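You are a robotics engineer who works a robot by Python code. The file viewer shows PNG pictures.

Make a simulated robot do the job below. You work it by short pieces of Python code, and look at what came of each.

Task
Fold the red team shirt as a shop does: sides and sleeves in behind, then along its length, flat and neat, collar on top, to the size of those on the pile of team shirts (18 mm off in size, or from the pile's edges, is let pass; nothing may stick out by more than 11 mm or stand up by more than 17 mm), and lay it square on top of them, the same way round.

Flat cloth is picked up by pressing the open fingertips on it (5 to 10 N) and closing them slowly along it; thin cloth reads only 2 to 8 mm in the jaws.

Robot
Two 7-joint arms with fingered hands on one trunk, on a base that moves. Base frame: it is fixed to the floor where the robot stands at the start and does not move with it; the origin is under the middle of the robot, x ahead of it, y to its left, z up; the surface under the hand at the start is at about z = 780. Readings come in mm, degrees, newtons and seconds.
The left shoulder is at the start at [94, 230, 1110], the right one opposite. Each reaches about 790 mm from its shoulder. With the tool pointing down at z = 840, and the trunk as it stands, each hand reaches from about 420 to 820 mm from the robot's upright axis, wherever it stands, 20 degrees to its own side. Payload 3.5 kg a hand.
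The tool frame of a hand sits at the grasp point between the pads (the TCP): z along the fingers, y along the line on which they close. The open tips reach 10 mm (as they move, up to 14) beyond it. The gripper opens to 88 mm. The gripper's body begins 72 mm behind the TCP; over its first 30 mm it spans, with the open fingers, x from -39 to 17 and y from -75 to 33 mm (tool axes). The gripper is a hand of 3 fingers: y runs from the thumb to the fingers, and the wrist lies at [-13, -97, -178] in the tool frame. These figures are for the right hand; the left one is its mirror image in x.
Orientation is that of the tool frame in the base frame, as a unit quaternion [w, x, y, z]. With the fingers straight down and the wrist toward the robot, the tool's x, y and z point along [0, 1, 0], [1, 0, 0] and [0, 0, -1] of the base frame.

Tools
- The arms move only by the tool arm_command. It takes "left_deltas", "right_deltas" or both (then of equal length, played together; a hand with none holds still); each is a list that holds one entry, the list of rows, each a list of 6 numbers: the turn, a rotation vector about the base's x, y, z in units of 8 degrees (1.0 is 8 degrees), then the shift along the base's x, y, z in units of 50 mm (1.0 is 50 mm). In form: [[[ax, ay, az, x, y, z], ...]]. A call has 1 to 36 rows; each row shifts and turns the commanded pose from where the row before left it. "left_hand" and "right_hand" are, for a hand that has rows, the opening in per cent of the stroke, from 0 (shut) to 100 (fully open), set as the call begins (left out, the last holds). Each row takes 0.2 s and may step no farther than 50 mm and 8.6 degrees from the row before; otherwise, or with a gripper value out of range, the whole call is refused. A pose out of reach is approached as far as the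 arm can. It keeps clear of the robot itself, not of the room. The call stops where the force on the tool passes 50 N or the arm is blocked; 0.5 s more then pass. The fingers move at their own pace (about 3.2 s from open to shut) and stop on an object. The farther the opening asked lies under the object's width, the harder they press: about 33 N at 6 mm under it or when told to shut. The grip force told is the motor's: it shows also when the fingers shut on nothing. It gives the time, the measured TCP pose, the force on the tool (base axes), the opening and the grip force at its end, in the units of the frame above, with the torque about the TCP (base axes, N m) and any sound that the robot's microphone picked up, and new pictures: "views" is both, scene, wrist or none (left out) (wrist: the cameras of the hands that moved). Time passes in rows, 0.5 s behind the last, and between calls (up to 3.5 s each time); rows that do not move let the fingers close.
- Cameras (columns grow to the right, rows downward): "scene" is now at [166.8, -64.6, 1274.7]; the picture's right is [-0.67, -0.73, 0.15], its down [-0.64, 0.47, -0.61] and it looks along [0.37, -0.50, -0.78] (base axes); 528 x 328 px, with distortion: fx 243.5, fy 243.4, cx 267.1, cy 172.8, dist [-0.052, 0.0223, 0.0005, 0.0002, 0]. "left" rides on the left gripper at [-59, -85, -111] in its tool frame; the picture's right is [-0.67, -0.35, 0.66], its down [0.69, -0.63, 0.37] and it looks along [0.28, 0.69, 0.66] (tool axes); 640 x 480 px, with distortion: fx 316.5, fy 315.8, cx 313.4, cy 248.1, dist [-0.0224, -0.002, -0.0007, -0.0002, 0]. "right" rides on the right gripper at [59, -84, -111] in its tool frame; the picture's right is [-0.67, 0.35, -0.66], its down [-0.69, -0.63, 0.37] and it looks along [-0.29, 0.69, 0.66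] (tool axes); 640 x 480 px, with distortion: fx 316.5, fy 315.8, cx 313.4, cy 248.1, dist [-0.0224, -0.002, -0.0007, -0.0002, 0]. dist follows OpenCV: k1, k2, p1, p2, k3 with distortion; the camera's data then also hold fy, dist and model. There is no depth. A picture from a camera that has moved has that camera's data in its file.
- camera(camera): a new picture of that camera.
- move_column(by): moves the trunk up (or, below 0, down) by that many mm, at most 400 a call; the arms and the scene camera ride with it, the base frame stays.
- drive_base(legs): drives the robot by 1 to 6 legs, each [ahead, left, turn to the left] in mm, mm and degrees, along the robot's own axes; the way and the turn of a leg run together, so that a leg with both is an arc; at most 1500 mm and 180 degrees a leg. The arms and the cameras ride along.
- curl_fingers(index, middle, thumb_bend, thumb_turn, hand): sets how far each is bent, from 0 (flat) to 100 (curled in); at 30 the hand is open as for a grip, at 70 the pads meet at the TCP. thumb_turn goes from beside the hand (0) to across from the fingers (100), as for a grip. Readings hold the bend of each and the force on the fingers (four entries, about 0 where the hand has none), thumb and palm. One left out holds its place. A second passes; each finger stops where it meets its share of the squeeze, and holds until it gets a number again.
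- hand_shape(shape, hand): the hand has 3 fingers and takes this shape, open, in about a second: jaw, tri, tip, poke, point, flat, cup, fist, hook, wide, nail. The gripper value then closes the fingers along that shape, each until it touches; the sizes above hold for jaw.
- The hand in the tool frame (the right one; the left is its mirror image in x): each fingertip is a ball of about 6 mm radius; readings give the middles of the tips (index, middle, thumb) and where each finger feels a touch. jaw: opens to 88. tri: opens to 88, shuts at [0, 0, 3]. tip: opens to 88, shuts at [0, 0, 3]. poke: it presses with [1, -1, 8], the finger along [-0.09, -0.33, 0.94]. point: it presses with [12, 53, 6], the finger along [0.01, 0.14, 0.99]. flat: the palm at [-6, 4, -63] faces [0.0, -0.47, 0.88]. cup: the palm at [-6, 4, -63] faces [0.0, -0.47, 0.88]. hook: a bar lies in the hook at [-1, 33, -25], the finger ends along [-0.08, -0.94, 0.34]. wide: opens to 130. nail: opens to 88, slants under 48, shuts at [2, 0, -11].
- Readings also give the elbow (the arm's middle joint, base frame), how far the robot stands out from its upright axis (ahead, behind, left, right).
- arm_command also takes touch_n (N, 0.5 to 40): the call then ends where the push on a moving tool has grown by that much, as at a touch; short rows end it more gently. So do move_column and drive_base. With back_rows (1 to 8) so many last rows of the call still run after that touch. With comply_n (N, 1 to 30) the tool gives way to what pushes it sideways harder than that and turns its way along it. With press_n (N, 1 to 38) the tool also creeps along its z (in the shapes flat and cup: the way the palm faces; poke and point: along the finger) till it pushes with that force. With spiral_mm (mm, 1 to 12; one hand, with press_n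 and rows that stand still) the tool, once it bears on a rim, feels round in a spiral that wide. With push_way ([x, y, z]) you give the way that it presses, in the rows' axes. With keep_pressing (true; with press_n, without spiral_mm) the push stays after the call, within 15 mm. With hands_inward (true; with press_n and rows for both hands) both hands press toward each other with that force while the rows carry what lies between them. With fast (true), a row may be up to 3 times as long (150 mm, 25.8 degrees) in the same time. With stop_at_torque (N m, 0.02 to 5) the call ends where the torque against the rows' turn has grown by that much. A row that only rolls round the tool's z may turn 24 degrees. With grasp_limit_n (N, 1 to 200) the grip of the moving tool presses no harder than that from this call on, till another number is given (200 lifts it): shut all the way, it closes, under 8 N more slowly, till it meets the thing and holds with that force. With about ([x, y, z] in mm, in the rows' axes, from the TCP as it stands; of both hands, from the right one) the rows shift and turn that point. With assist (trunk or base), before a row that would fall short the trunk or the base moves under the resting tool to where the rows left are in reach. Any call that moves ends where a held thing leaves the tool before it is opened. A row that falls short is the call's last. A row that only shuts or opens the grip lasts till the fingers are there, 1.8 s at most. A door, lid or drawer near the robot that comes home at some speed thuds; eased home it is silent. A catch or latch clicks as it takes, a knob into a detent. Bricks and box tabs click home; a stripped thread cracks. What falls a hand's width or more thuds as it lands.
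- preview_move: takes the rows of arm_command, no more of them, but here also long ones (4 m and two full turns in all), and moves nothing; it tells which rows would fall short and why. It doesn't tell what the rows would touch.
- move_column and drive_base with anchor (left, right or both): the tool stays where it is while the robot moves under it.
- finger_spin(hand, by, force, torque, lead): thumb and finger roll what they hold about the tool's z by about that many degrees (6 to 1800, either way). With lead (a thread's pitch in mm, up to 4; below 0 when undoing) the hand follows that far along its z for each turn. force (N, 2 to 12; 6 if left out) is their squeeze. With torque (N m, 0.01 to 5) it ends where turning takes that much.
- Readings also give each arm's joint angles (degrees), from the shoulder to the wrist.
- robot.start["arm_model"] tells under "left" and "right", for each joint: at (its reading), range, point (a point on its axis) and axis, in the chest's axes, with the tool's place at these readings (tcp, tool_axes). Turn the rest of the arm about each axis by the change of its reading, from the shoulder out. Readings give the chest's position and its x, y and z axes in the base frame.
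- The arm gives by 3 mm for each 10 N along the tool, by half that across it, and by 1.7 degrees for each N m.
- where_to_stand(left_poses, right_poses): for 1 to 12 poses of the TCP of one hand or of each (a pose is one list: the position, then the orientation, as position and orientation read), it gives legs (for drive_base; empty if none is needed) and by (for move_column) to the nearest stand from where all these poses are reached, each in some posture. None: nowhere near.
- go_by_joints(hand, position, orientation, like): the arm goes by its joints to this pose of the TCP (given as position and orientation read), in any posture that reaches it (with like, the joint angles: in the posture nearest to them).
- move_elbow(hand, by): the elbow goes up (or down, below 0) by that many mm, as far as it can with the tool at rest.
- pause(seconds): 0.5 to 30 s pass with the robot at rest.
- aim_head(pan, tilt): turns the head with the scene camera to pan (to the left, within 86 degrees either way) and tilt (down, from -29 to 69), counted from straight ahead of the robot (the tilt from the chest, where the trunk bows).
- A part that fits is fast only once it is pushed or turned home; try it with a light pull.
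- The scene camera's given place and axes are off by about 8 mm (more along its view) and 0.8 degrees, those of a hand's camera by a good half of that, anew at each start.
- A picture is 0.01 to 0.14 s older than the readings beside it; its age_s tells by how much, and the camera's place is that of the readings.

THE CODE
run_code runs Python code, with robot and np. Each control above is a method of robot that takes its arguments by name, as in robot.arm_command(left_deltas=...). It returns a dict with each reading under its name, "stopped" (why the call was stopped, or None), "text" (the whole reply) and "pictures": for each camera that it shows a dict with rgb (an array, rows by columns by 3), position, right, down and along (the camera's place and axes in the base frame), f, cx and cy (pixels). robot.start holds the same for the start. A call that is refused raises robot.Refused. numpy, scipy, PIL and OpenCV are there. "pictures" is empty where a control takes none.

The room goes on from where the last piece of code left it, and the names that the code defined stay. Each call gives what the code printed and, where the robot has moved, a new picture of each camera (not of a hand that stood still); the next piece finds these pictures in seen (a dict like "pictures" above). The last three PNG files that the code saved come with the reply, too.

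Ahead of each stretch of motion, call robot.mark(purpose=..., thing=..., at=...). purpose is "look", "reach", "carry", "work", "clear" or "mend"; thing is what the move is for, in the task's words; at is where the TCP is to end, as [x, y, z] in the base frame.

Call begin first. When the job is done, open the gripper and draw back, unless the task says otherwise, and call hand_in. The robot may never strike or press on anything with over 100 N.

Request:
begin()

```text
The code runs in /workdir/runs/start0.
time: 0.0
left_position: [461.9, -71.5, 1104.6]
left_orientation: [-0.001, 0.707, 0.707, 0.0]
left_contact_force: [0.0, 0.0, 0.0]
left_torque: [0.0, 0.0, 0.0]
left_width: 87.6
left_grasp_force: 0.1
left_shape: jaw
left_bend: [30.0, 30.0, 30.0, 97.0]
left_finger forces: [0.0, 0.0, 0.0, 0.0, 0.0, 0.0]
left_fingertips: [[-5.3, 49.3, 2.4], [9.5, 49.4, 3.1], [0.3, -50.0, 1.1]]
left_joint angles: [138.3, 35.5, -84.0, 97.7, 122.2, -102.0, 124.2]
left_elbow: [333.0, 229.0, 1296.0]
right_position: [365.0, -391.1, 1099.3]
right_orientation: [-0.002, 0.707, 0.707, 0.001]
right_contact_force: [0.0, 0.0, 0.0]
right_torque: [0.0, 0.0, 0.0]
right_width: 87.6
right_grasp_force: 0.1
right_shape: jaw
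right_bend: [30.0, 30.0, 30.0, 97.0]
right_finger forces: [0.1, 0.1, 0.0, 0.0, 0.1, 0.0]
right_fingertips: [[5.9, 49.2, 2.0], [-8.9, 50.2, 2.9], [-0.3, -49.5, 0.8]]
right_joint angles: [93.7, 134.2, -56.3, 130.2, 133.1, -79.4, 49.4]
right_elbow: [4.0, -498.0, 1210.0]
trunk travel left (down, up): [-169.0, 286.0]
robot x, y, heading: [-2.1, -1.6, 0.2]
stands out: [530.0, 230.0, 300.0, 580.0]
chest position: [37.5, -1.8, 1088.0]
chest axes: [[0.9763, 0.0004, -0.2164], [0.0, 1.0, 0.0016], [0.2164, -0.0016, 0.9763]]
head pan, tilt: [-43.5, 42.7]
at 0 s; pictures: scene, right, left
```

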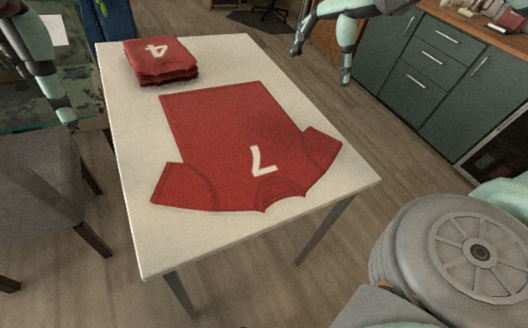

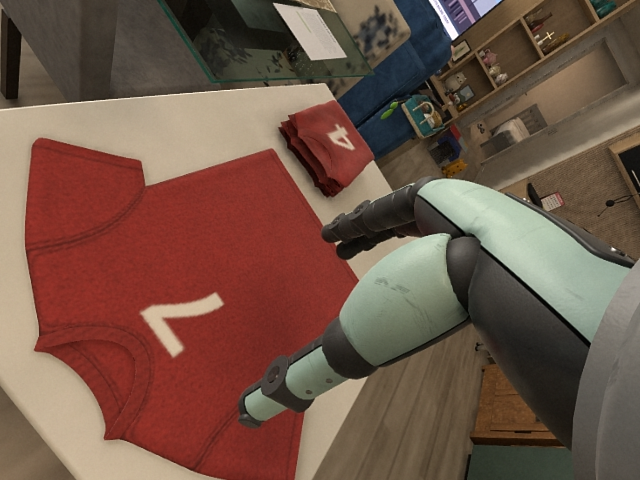

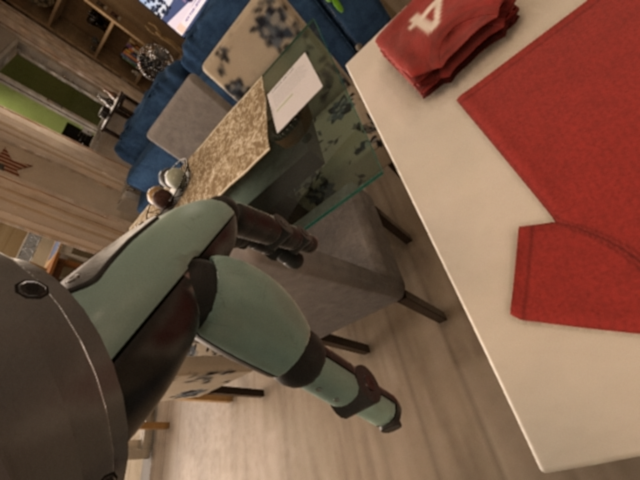

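```python
import numpy as np, cv2, json
from PIL import Image
print(robot.start.keys())
for k,p in robot.start['pictures'].items():
    print(k,{a:(b if a!='rgb' else b.shape) for a,b in p.items()})
print(json.dumps(robot.start['arm_model']))
P0=robot.start['pictures']
for k in P0:
    im=Image.fromarray(P0[k]['rgb']); s=3 if k=='scene' else 2
    im.resize((im.width*s,im.height*s),Image.LANCZOS).save(f'{k}0.png')
```

```text
dict_keys(['stopped', 'text', 'time', 'left_position', 'left_orientation', 'left_contact_force', 'left_torque', 'left_width', 'left_grasp_force', 'left_shape', 'left_bend', 'left_finger forces', 'left_fingertips', 'left_joint angles', 'left_elbow', 'right_position', 'right_orientation', 'right_contact_force', 'right_torque', 'right_width', 'right_grasp_force', 'right_shape', 'right_bend', 'right_finger forces', 'right_fingertips', 'right_joint angles', 'right_elbow', 'trunk travel left (down, up)', 'robot x, y, heading', 'stands out', 'chest position', 'chest axes', 'head pan, tilt', 'pictures', 'arm_model'])
scene {'position': array([ 166.8,  -64.6, 1274.7]), 'right': array([-0.6722, -0.7254,  0.1478]), 'down': array([-0.6394,  0.4683, -0.6098]), 'along': array([ 0.3731, -0.5044, -0.7787]), 'f': 243.5, 'cx': 267.1, 'cy': 172.8, 'fy': 243.4, 'dist': array([-0.052 ,  0.0223,  0.0005,  0.0002,  0.    ]), 'model': 'radial', 'age_s': 0.023, 'rgb': (328, 528, 3)}
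right {'position': array([ 280.1, -332.6, 1210.8]), 'right': array([ 0.3495, -0.6728,  0.6521]), 'down': array([-0.6314, -0.6833, -0.3667]), 'along': array([ 0.6923, -0.2836, -0.6635]), 'f': 316.5, 'cx': 313.4, 'cy': 248.1, 'fy': 315.8, 'dist': array([-0.0224, -0.002 , -0.0007, -0.0002,  0.    ]), 'model': 'radial', 'age_s': 0.034, 'rgb': (480, 640, 3)}
left {'position': array([ 378. , -130.4, 1215.7]), 'right': array([-0.3503, -0.6685, -0.656 ]), 'down': array([-0.6296,  0.6866, -0.3635]), 'along': array([ 0.6934,  0.2858, -0.6614]), 'f': 316.5, 'cx': 313.4, 'cy': 248.1, 'fy': 315.8, 'dist': array([-0.0224, -0.002 , -0.0007, -0.0002,  0.    ]), 'model': 'radial', 'age_s': 0.033, 'rgb': (480, 640, 3)}
{"left": {"at": [138.33, 35.5, -83.96, 97.75, 122.23, -102.03, 124.2], "range": [[-66.0, 170.0], [-23.0, 147.0], [-147.0, 147.0], [2.0, 144.0], [-164.0, 164.0], [-164.0, 164.0], [-172.0, 172.0]], "point": [[36.9, 174.8, 0.4], [50.1, 231.9, 33.6], [106.9, 240.2, 103.4], [243.3, 230.9, 266.4], [265.7, 138.6, 280.2], [274.0, -54.8, 262.4], [315.9, -54.9, 226.8]], "axis": [[0.0005, -0.9558, -0.294], [-0.7488, -0.1952, 0.6334], [-0.6291, -0.0916, -0.7719], [0.7666, 0.0913, -0.6356], [-0.0427, 0.9949, 0.0914], [-0.8447, 0.4869, -0.2222], [-0.7615, 0.002, 0.6482]], "slides": [false, false, false, false, false, false, false], "tcp": [407.3, -67.9, 110.0], "tool_axes": [[0.0008, 1.0, -0.0023], [0.976, -0.0002, 0.218], [0.218, -0.0024, -0.9759]]}, "right": {"at": [93.69, 134.16, -56.31, 130.17, 133.07, -79.38, 49.37], "range": [[-66.0, 170.0], [-23.0, 147.0], [-147.0, 147.0], [2.0, 144.0], [-164.0, 164.0], [-164.0, 164.0], [-172.0, 172.0]], "point": [[36.8, -171.2, 1.0], [56.6, -232.3, 21.4], [15.6, -310.0, 42.7], [-59.7, -496.4, 112.2], [19.3, -480.8, 164.5], [180.5, -400.0, 237.1],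 [222.3, -400.1, 201.4]], "axis": [[-0.0011, -0.9549, 0.2971], [0.0668, -0.2965, -0.9527], [-0.4535, -0.8595, 0.2357], [-0.5485, 0.4776, 0.6863], [0.8293, 0.4153, 0.3738], [0.8065, -0.5644, 0.1758], [0.7611, -0.0007, -0.6487]], "slides": [false, false, false, false, false, false, false], "tcp": [313.7, -387.5, 84.6], "tool_axes": [[0.0008, 1.0, -0.0001], [0.9761, -0.0007, 0.2174], [0.2174, -0.0003, -0.9761]]}}
at 0 s; pictures: scene0.png, right0.png, left0.png
```

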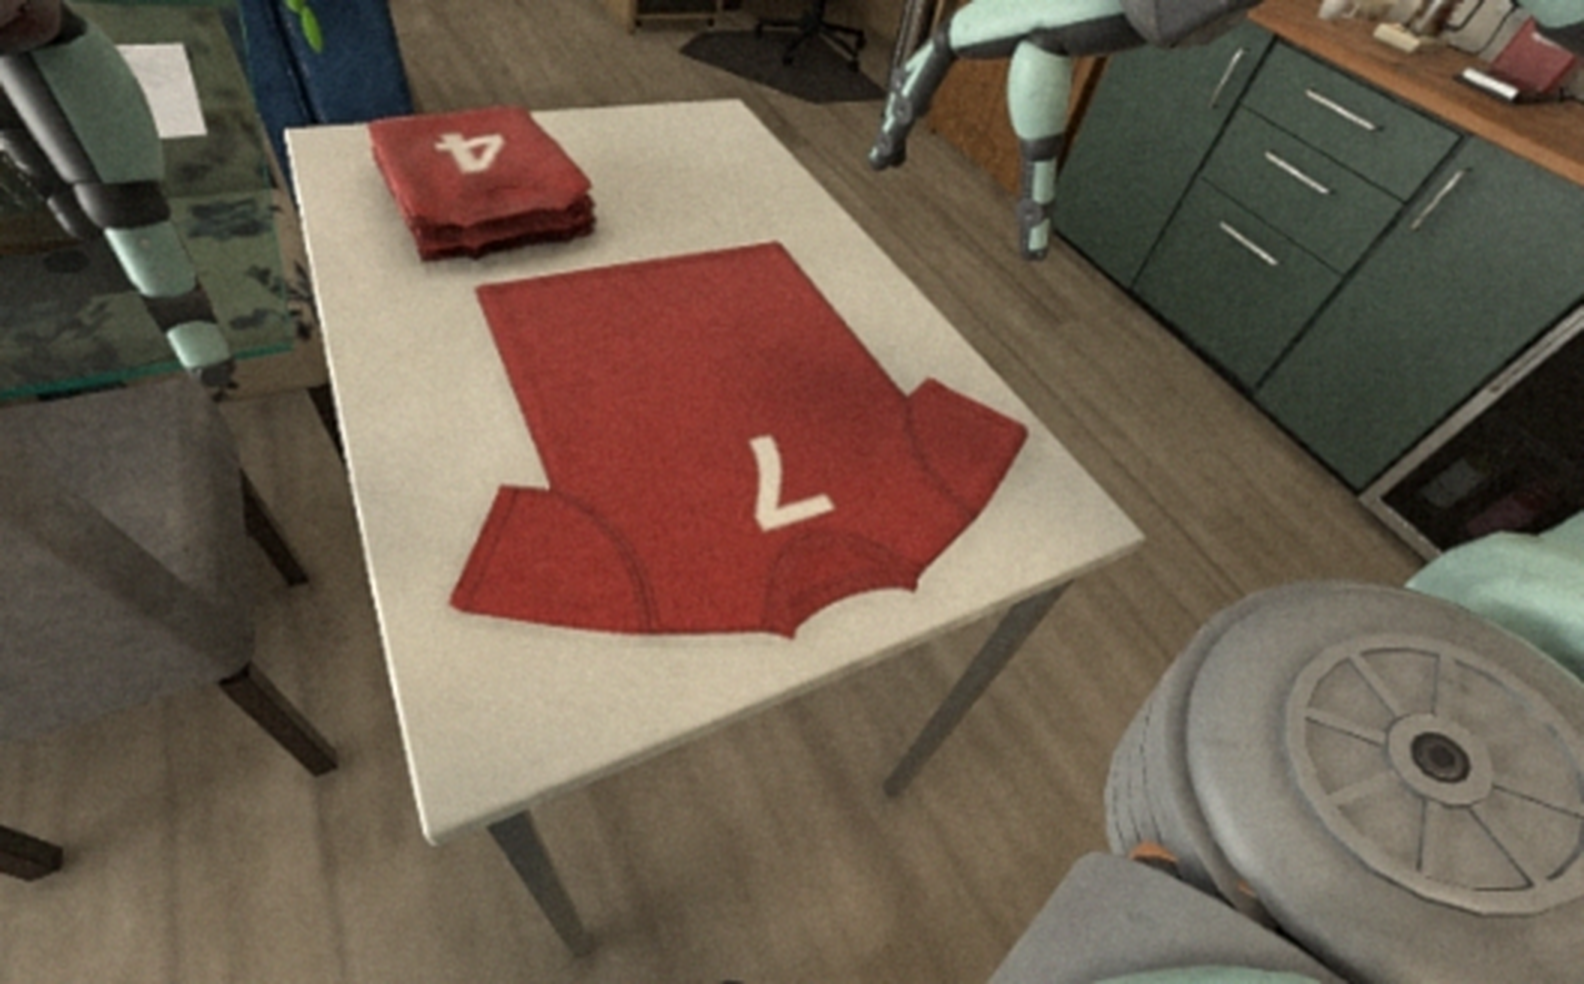

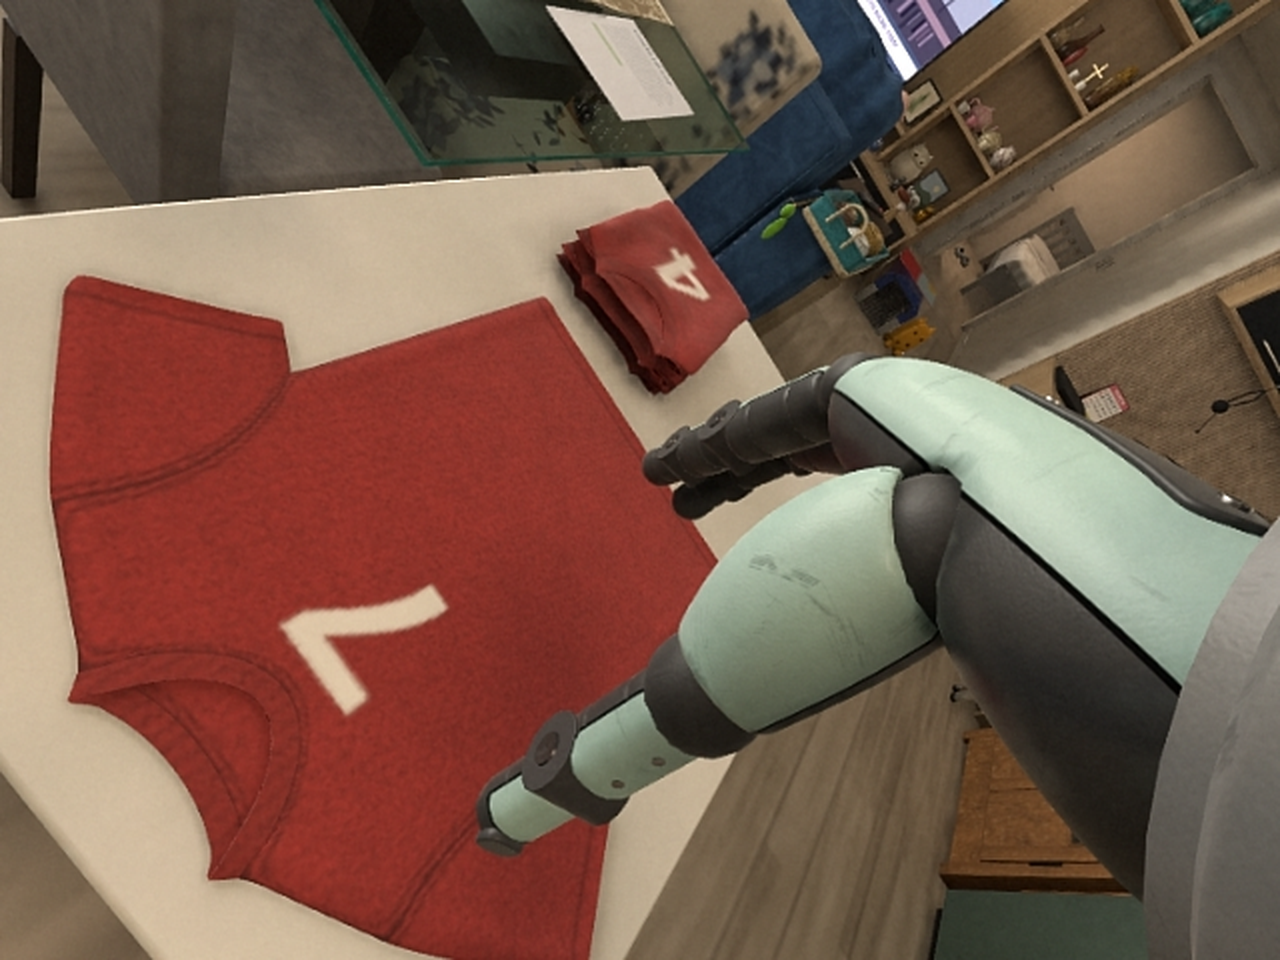

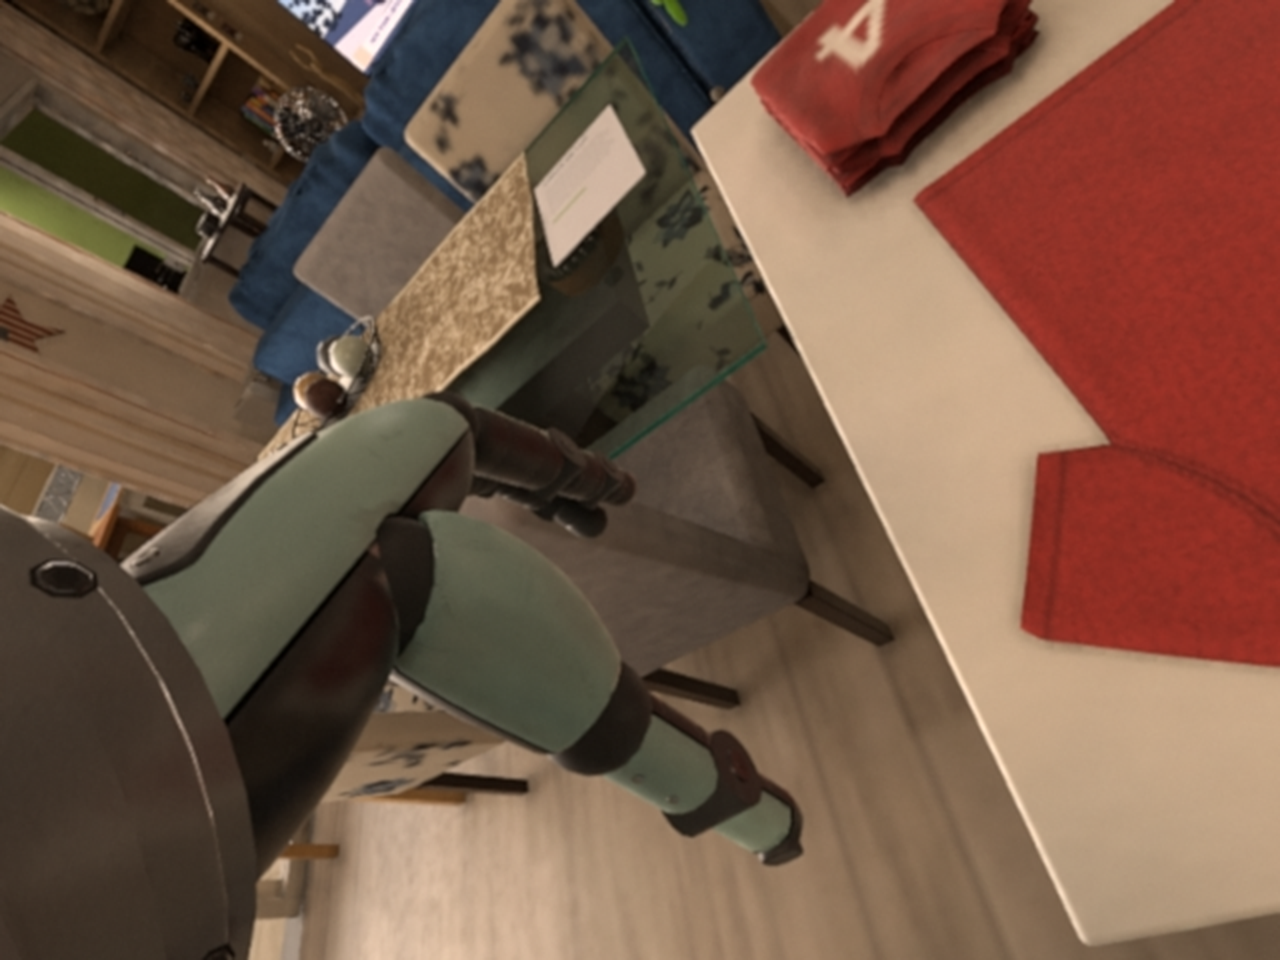

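```python
def Kof(p): return np.array([[p['f'],0,p['cx']],[0,p.get('fy',p['f']),p['cy']],[0,0,1]])
def Rof(p): return np.array([p['right'],p['down'],p['along']])
def ray(p,u,v):
    n=cv2.undistortPoints(np.array([[[u,v]]],float),Kof(p),np.array(p['dist'],float))[0,0]
    d=Rof(p).T@np.array([n[0],n[1],1]); return d/np.linalg.norm(d)
def onz(p,u,v,z=780):
    d=ray(p,u,v); o=np.array(p['position']); return o+d*(z-o[2])/d[2]
def proj(p,X):
    X=np.atleast_2d(np.array(X,float)); c=(X-p['position'])@Rof(p).T
    x=c[:,0]/c[:,2]; y=c[:,1]/c[:,2]; r2=x*x+y*y; k1,k2,p1,p2,k3=p['dist']
    f=1+k1*r2+k2*r2*r2+k3*r2**3
    xd=x*f+2*p1*x*y+p2*(r2+2*x*x); yd=y*f+p1*(r2+2*y*y)+2*p2*x*y
    uv=np.stack([p['f']*xd+p['cx'],p.get('fy',p['f'])*yd+p['cy']],1)
    uv[(c[:,2]<=0)|(r2>4)]=-1e4
    return uv
def tri(obs):
    A=np.zeros((3,3));b=np.zeros(3)
    for p,u,v in obs:
        d=ray(p,u,v);M=np.eye(3)-np.outer(d,d);A+=M;b+=M@p['position']
    X=np.linalg.solve(A,b)
    return X,[round(float(np.linalg.norm(np.cross(X-p['position'],ray(p,u,v)))),1) for p,u,v in obs]
def ortho(p,xr=(100,1100),yr=(-1000,0),z=780,s=1.0,grid=50):
    # picture: up = +x, left = +y
    H=int((xr[1]-xr[0])*s);W=int((yr[1]-yr[0])*s)
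    xs=xr[1]-np.arange(H)/s; ys=yr[1]-np.arange(W)/s
    X,Y=np.meshgrid(xs,ys,indexing='ij')
    uv=proj(p,np.stack([X.ravel(),Y.ravel(),np.full(X.size,z)],1)).reshape(H,W,2).astype(np.float32)
    im=cv2.remap(p['rgb'],uv[...,0],uv[...,1],cv2.INTER_CUBIC)
    if grid:
        ov=im.copy()
        for x in range(int(np.ceil(xr[0]/grid))*grid,xr[1]+1,grid):
            r=int(round((xr[1]-x)*s)); cv2.line(ov,(0,r),(W,r),(0,255,255),1)
        for y in range(int(np.ceil(yr[0]/grid))*grid,yr[1]+1,grid):
            c=int(round((yr[1]-y)*s)); cv2.line(ov,(c,0),(c,H),(0,255,255),1)
        im=cv2.addWeighted(im,.75,ov,.25,0)
        for x in range(int(np.ceil(xr[0]/grid))*grid,xr[1]+1,grid):
            cv2.putText(im,str(x),(2,int(round((xr[1]-x)*s))-2),0,.4,(0,0,255),1)
        for y in range(int(np.ceil(yr[0]/grid))*grid,yr[1]+1,grid):
            cv2.putText(im,str(y),(int(round((yr[1]-y)*s))+2,12),0,.35,(0,0,255),1)
    return im
def save(im,n): Image.fromarray(im).save(n)
S,R_,L=P0['scene'],P0['right'],P0['left']
def s3(u,v): return ((u+.5)/3-.5,(v+.5)/3-.5)
def s2(u,v): return ((u+.5)/2-.5,(v+.5)/2-.5)
pts={'hemL':[(S,*s3(476,288)),(R_,*s2(546,296)),(L,*s2(915,200))],
'pitL':[(S,*s3(550,488)),(R_,*s2(290,371)),(L,*s2(1110,444))],
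'slLlow':[(S,*s3(501,485)),(R_,*s2(282,322)),(L,*s2(1038,453))],
'slLtop':[(S,*s3(449,603)),(R_,*s2(70,280)),(L,*s2(1021,628))],
'tabFL':[(S,*s3(286,129)),(R_,*s2(651,167)),(L,*s2(692,131))],
'tabNL':[(S,*s3(428,838)),(L,*s2(1085,942))],
'colL':[(S,*s3(793,639)),(R_,*s2(69,699))],
'colR':[(S,*s3(916,591)),(R_,*s2(208,879))],
'pileFL':[(S,*s3(369,122)),(R_,*s2(668,199)),(L,*s2(751,80))],
'pileFR':[(S,*s3(526,106)),(R_,*s2(749,316))],
'pileNLbottom':[(S,*s3(422,262)),(R_,*s2(557,255)),(L,*s2(848,196))],
}
for k,o in pts.items():
    X,e=tri(o); print(k,X.round(1),e,[onz(*q).round(0)[:2] for q in o])
for k in P0: save(ortho(P0[k],(0,1200),(-1150,50),s=1),f'o_{k}.png')
```

```text
hemL [ 837.5 -317.1  785.9] [6.3, 8.7, 6.1] [array([ 840., -313.]), array([ 860., -319.]), array([ 836., -321.])]
pitL [ 560.4 -236.2  783.1] [5.8, 5.7, 4.5] [array([ 557., -232.]), array([ 569., -234.]), array([ 560., -241.])]
slLlow [ 585.  -206.1  785.3] [6.7, 6.3, 5.6] [array([ 583., -202.]), array([ 597., -203.]), array([ 585., -212.])]
slLtop [ 506.6 -120.3  781. ] [5.4, 3.2, 6.3] [array([ 504., -116.]), array([ 510., -117.]), array([ 507., -127.])]
tabFL [1264.1 -283.4  777.8] [6.9, 8.8, 9.7] [array([1259., -275.]), array([1281., -285.]), array([1241., -285.])]
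tabNL [371.4 -30.3 746.2] [4.9, 4.9] [array([360., -28.]), array([371., -42.])]
colL [ 329.8 -302.5  771.2] [4.9, 4.9] [array([ 322., -300.]), array([ 333., -302.])]
colR [ 298.  -417.6  768.8] [4.0, 4.0] [array([ 291., -411.]), array([ 301., -414.])]
pileFL [1094.2 -334.1  845.3] [5.4, 5.6, 6.7] [array([1235., -369.]), array([1255., -336.]), array([1207., -372.])]
pileFR [1089.5 -519.7  834.3] [3.8, 3.8] [array([1193., -571.]), array([1217., -549.])]
pileNLbottom [ 908.3 -293.5  784.9] [7.1, 7.0, 6.7] [array([ 911., -288.]), array([ 928., -294.]), array([ 908., -299.])]
at 0 s; pictures: o_scene.png, o_right.png, o_left.png
```

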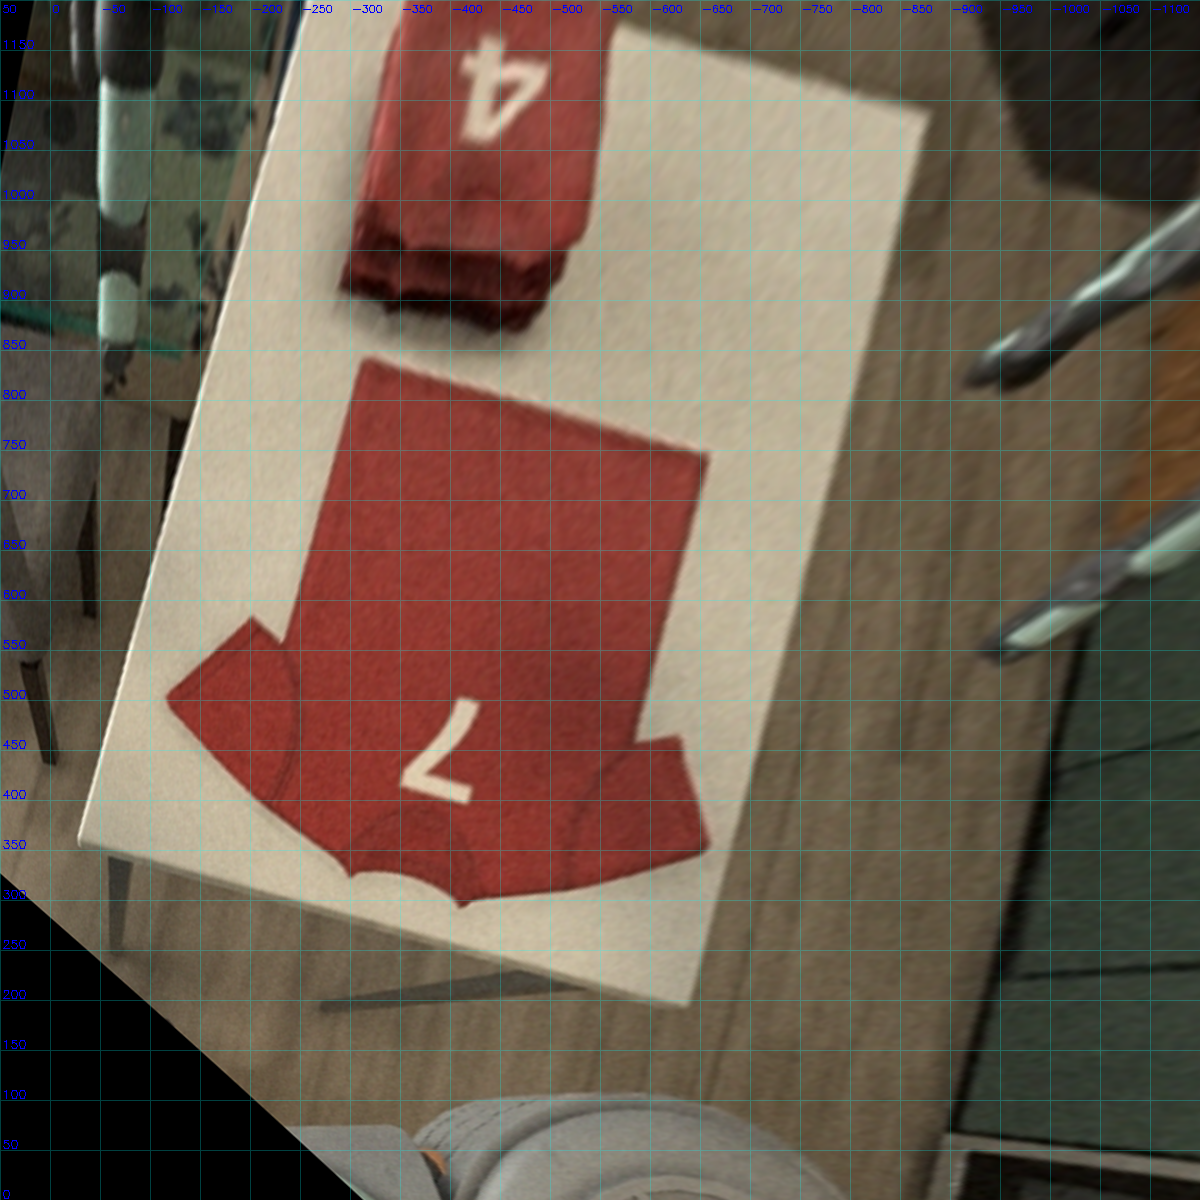

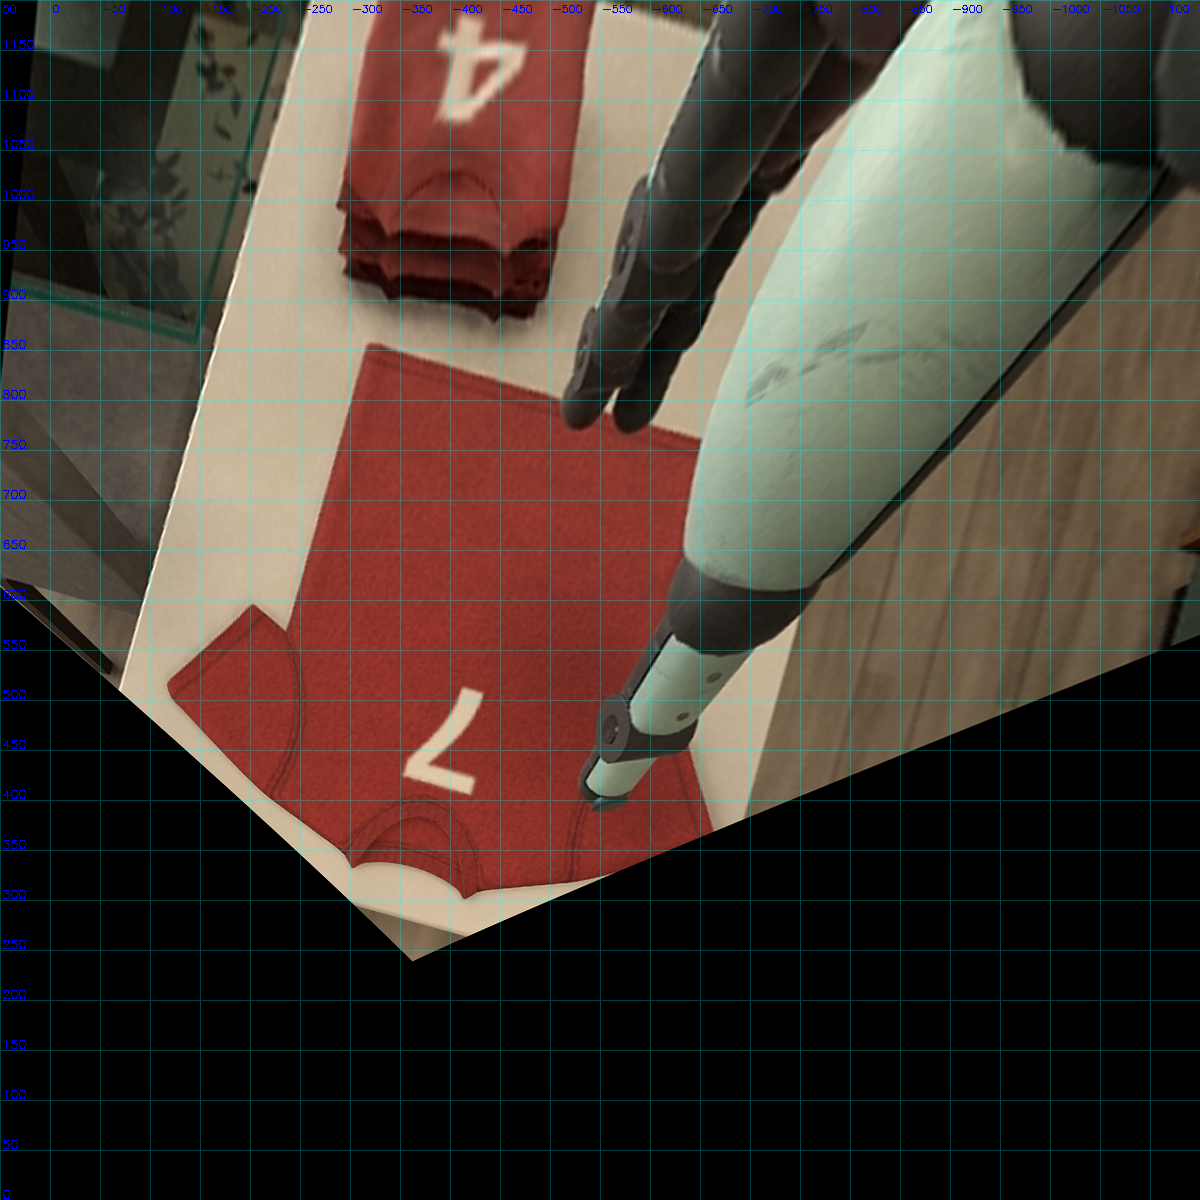

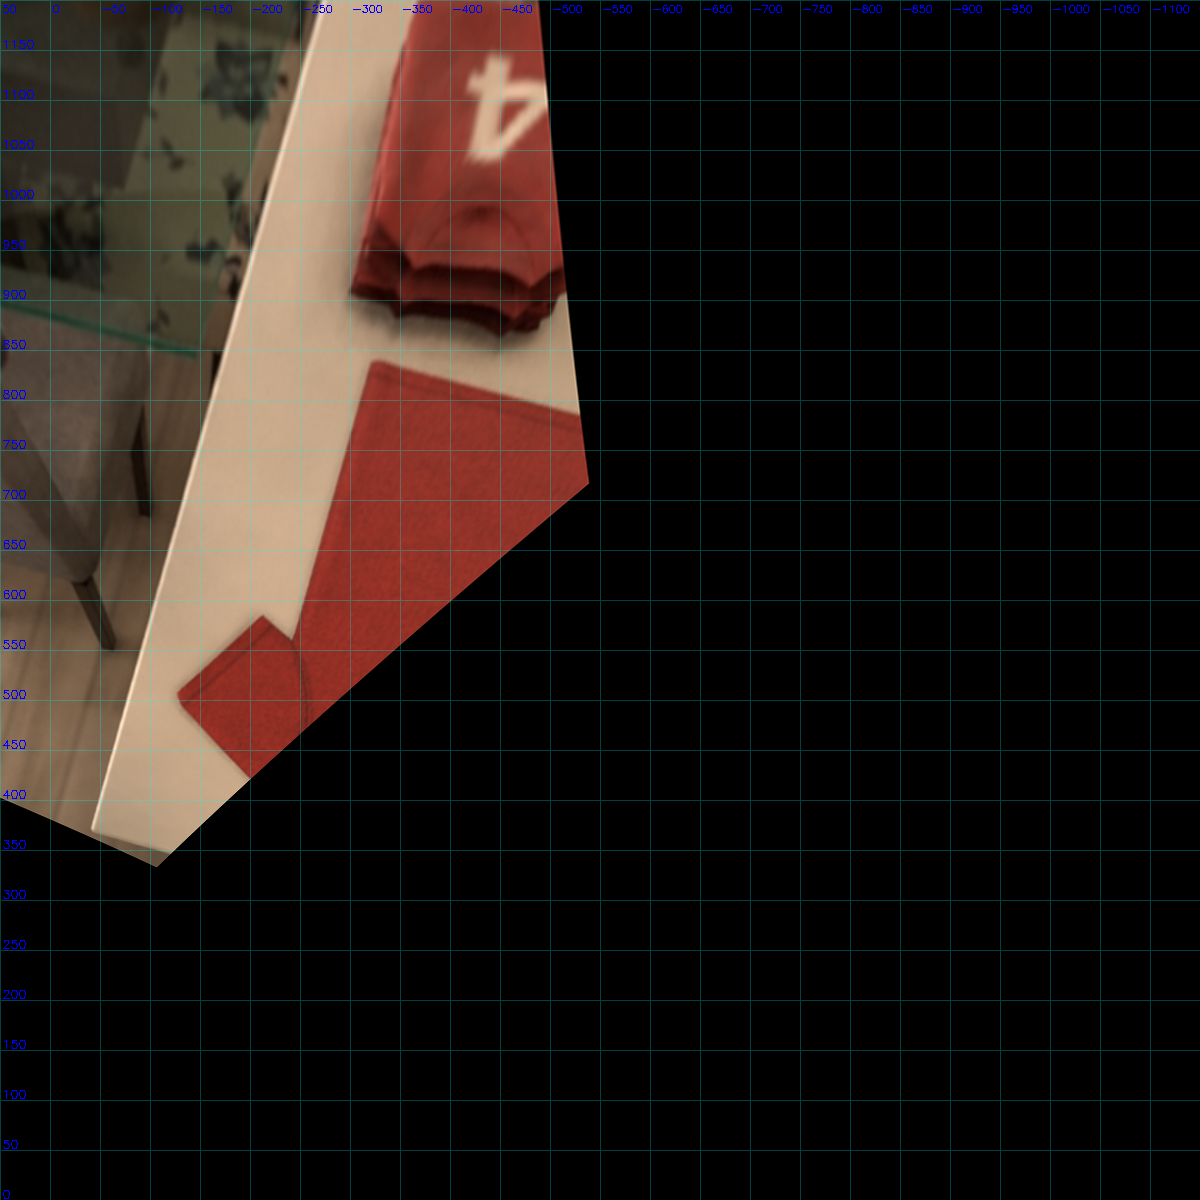

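```python
import time,os
print(os.cpu_count())
def avgpic(cam,n=6):
    ps=[robot.camera(camera=cam)['pictures'][cam] for _ in range(n)]
    p=dict(ps[-1]); p['rgb']=np.mean([q['rgb'].astype(float) for q in ps],0).round().astype(np.uint8); return p
def crop(p,x0,y0,x1,y1,s=6,gamma=1.0):
    a=p['rgb'][y0:y1,x0:x1].astype(float)/255
    a=(a**gamma*255).astype(np.uint8)
    return cv2.resize(a,None,fx=s,fy=s,interpolation=cv2.INTER_CUBIC)
S=avgpic('scene');R_=avgpic('right');L=avgpic('left')
save(crop(R_,265,85,395,210,8,.7),'a.png')
save(crop(L,360,0,540,110,7,.7),'b.png')
save(crop(R_,10,290,200,460,6,.7),'c.png')
print(robot.camera(camera='scene')['text'][:300])
```

```text
2
taken
at 0 s; pictures: a.png, b.png, c.png
```

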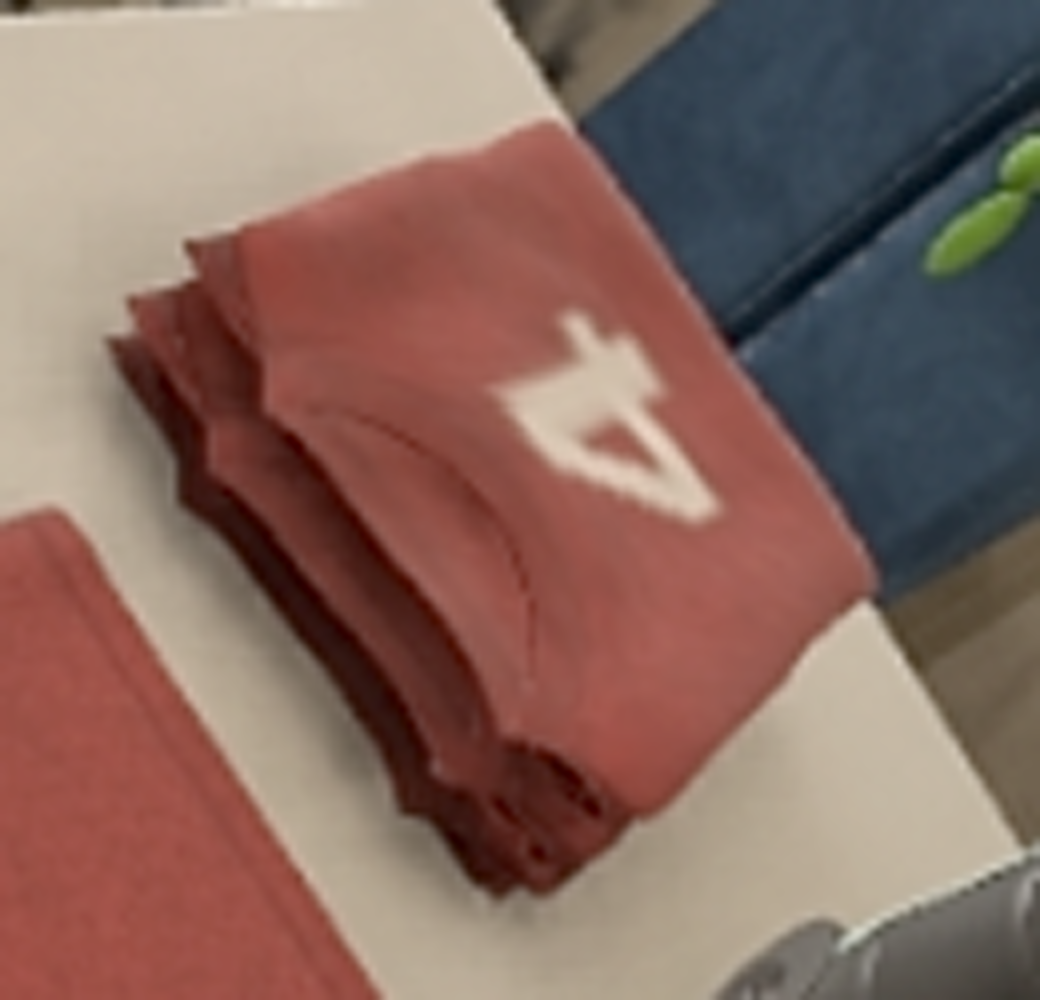

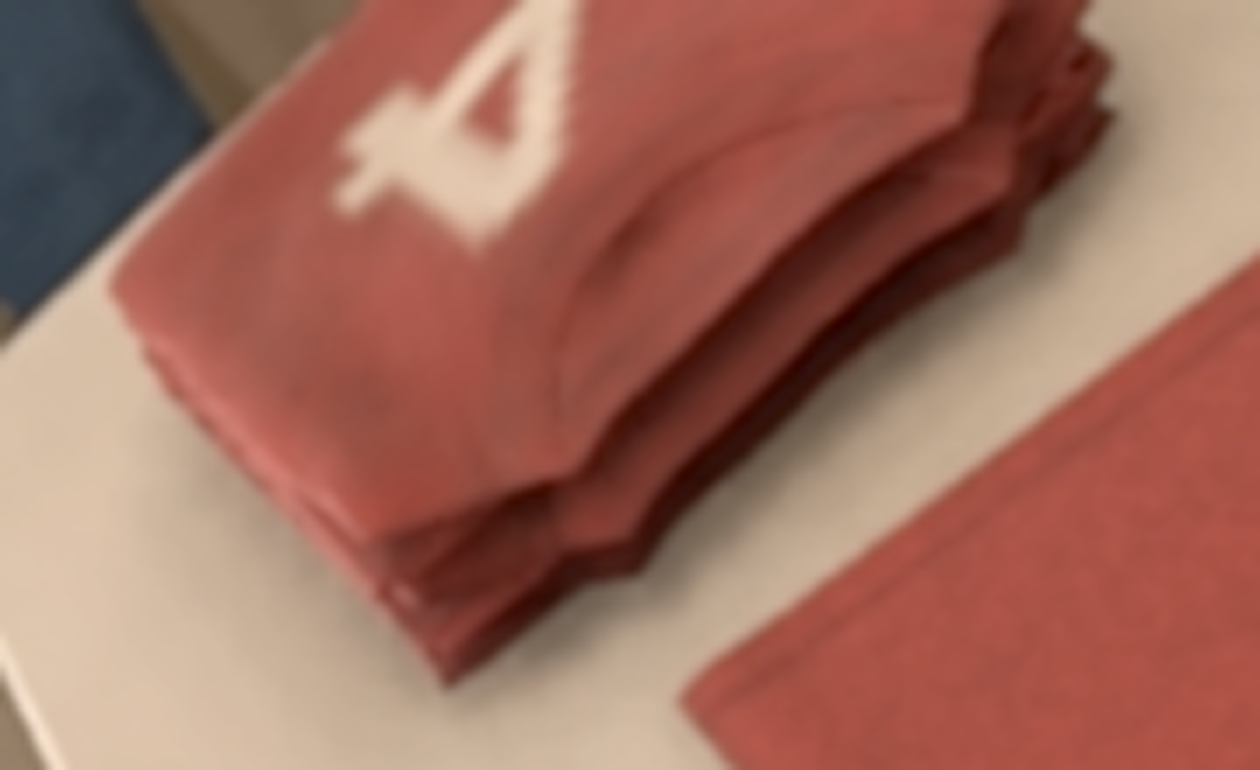

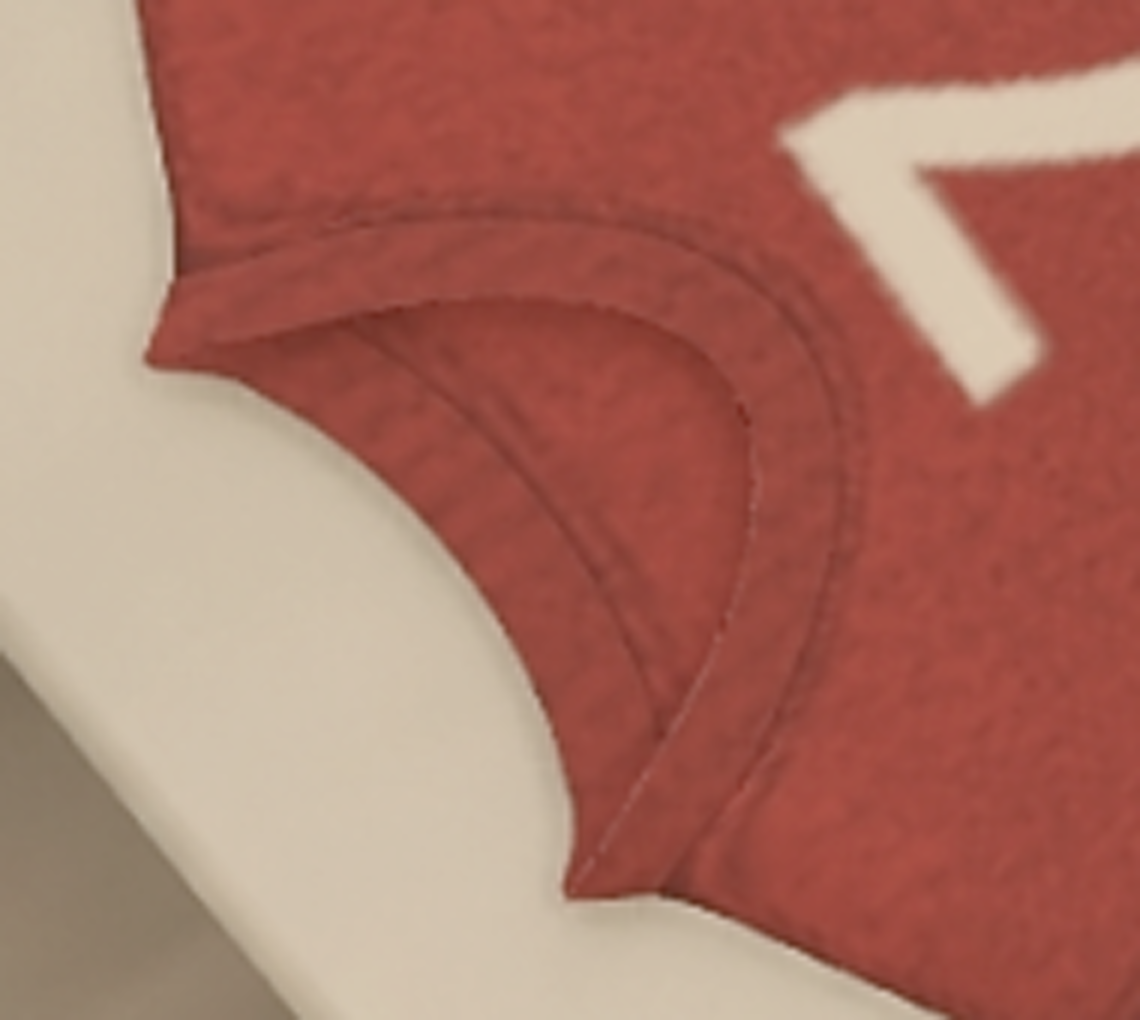

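```python
TH=np.radians(-15.2)
U=np.array([np.cos(TH),np.sin(TH),0]);V=np.array([-np.sin(TH),np.cos(TH),0]);Z=np.array([0,0,1.])
def toT(X): X=np.array(X,float); return np.array([X@U,X@V,X[2]])
def toB(T): return T[0]*U+T[1]*V+T[2]*Z
for n,(u,v) in dict(cab1=(1057,232),cab2=(1135,290),cab3=(1258,390),cab4=(1365,495),cab5=(1440,560),legNL=(583,953),legNR=(890,795),chair1=(325,775),chair2=(297,585),wood=(930,135),mat=(820,103)).items():
    X=onz(S,*s3(u,v),0); print(n,X.round(0),toT(X).round(0))
for n,(u,v) in dict(NL=(428,838),NR=(1143,539),FR=(741,99),FL=(286,129)).items():
    X=onz(S,*s3(u,v),780); print(n,X.round(0),toT(X).round(0))
def ca(u,v): return (265+(u+.5)/8-.5,85+(v+.5)/8-.5)
def cb(u,v): return (360+(u+.5)/7-.5,0+(v+.5)/7-.5)
for n,a,b in [('farL',(553,122),(110,285)),('colL',(266,408),(575,478)),('colR',(500,737),(968,112)),('shL',(240,230),(372,548)),('botL',(107,340),(447,688)),('botcolL',(181,497),(637,572)),('botcolR',(402,812),(1020,245)),('4foot',(570,315),(337,205))]:
    X,e=tri([(R_,*ca(*a)),(L,*cb(*b))]); print(n,toT(X).round(0),e)
import shutil; print(shutil.which('gcc'),shutil.which('cc'),shutil.which('g++'))
print([m for m in dir(robot) if not m.startswith('_')])
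save(crop(S,110,25,210,95,10,.7),'a.png')
```

```text
cab1 [ 1198. -2564.     0.] [ 1828. -2161.     0.]
cab2 [  825. -2508.     0.] [ 1454. -2204.     0.]
cab3 [  303. -2394.     0.] [  920. -2231.     0.]
cab4 [ -102. -2237.     0.] [  489. -2186.     0.]
cab5 [ -332. -2178.     0.] [  251. -2189.     0.]
legNL [372. -64.   0.] [376.  36.   0.]
legNR [ 229. -596.    0.] [ 378. -515.    0.]
chair1 [858. 108.   0.] [799. 329.   0.]
chair2 [1239.    5.    0.] [1194.  329.    0.]
wood [ 1947. -2704.     0.] [ 2588. -2099.     0.]
mat [ 2364. -2463.     0.] [ 2927. -1757.     0.]
NL [360. -28. 780.] [355.  67. 780.]
NR [ 193. -633.  780.] [ 353. -560.  780.]
FR [1083. -881.  780.] [1276. -566.  780.]
FL [1259. -275.  780.] [1287.   64.  780.]
farL [1130.  -40.  851.] [5.0, 5.0]
colL [920. -97. 839.] [5.4, 5.4]
colR [ 930. -200.  840.] [3.4, 3.4]
shL [941. -53. 848.] [6.4, 6.4]
botL [936. -50. 800.] [4.3, 4.3]
botcolL [919. -99. 804.] [3.9, 3.9]
botcolR [ 927. -201.  803.] [2.9, 2.9]
4foot [1083.  -99.  845.] [4.3, 4.3]
None None None
['Refused', 'start']
at 0 s; pictures: a.png
```

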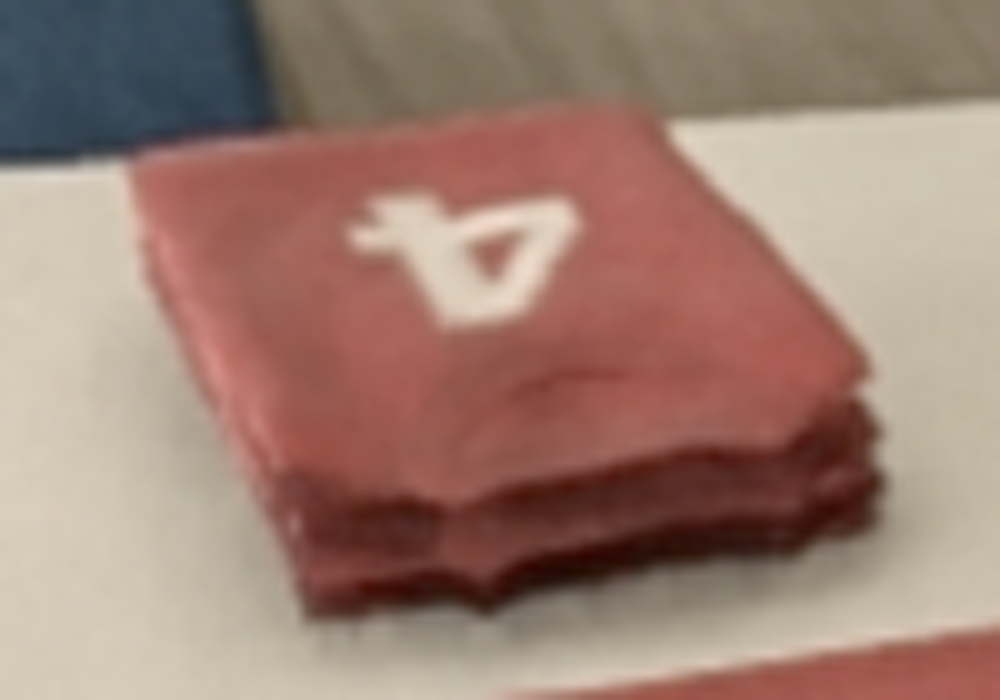

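```python
def orthoT(p,ur,vr,z=780,s=1.0,grid=50,gamma=1.0):
    # picture: right = +u, up = +v   (as seen from the table's right side)
    W=int((ur[1]-ur[0])*s);H=int((vr[1]-vr[0])*s)
    us=ur[0]+np.arange(W)/s; vs=vr[1]-np.arange(H)/s
    VV,UU=np.meshgrid(vs,us,indexing='ij')
    X=UU.reshape(-1,1)*U+VV.reshape(-1,1)*V+z*Z
    uv=proj(p,X).reshape(H,W,2).astype(np.float32)
    im=cv2.remap(p['rgb'],uv[...,0],uv[...,1],cv2.INTER_CUBIC)
    im=((im/255.)**gamma*255).astype(np.uint8)
    if grid:
        ov=im.copy()
        gu=range(int(np.ceil(ur[0]/grid))*grid,ur[1]+1,grid); gv=range(int(np.ceil(vr[0]/grid))*grid,vr[1]+1,grid)
        for u in gu: c=int(round((u-ur[0])*s)); cv2.line(ov,(c,0),(c,H),(0,255,255),1)
        for v in gv: r=int(round((vr[1]-v)*s)); cv2.line(ov,(0,r),(W,r),(0,255,255),1)
        im=cv2.addWeighted(im,.75,ov,.25,0)
        for u in gu: cv2.putText(im,str(u),(int(round((u-ur[0])*s))+2,12),0,.4,(60,60,255),1)
        for v in gv: cv2.putText(im,str(v),(2,int(round((vr[1]-v)*s))-2),0,.4,(60,60,255),1)
    return im
save(orthoT(S,(-800,3000),(-2600,800),z=0,s=.3,grid=200),'a.png')
from scipy.spatial.transform import Rotation as Rot
def Rq(q): return Rot.from_quat([q[1],q[2],q[3],q[0]]).as_matrix()
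def qR(R): q=Rot.from_matrix(R).as_quat(); return [q[3],q[0],q[1],q[2]]
def Rz(a): return Rot.from_euler('z',a,degrees=True).as_matrix()
Rdown=np.array([[0,1,0],[1,0,0],[0,0,-1.]]).T
def pose(T,R): return [float(x) for x in toB(T)]+[float(x) for x in qR(R)]
Rside=Rz(74.8)@Rdown
r=robot.where_to_stand(left_poses=[pose((430,-167,785),Rside),pose((430,-357,785),Rside),pose((430,-360,990),Rside)],right_poses=[pose((870,-167,785),Rside),pose((870,-357,785),Rside),pose((870,-360,990),Rside)])
print(r['text'])
```

```text
legs: [[600.0, -900.0, 0.0], [0.0, 0.0, 60.0]]
by: 0.0
at 0 s; pictures: scene, a.png
```

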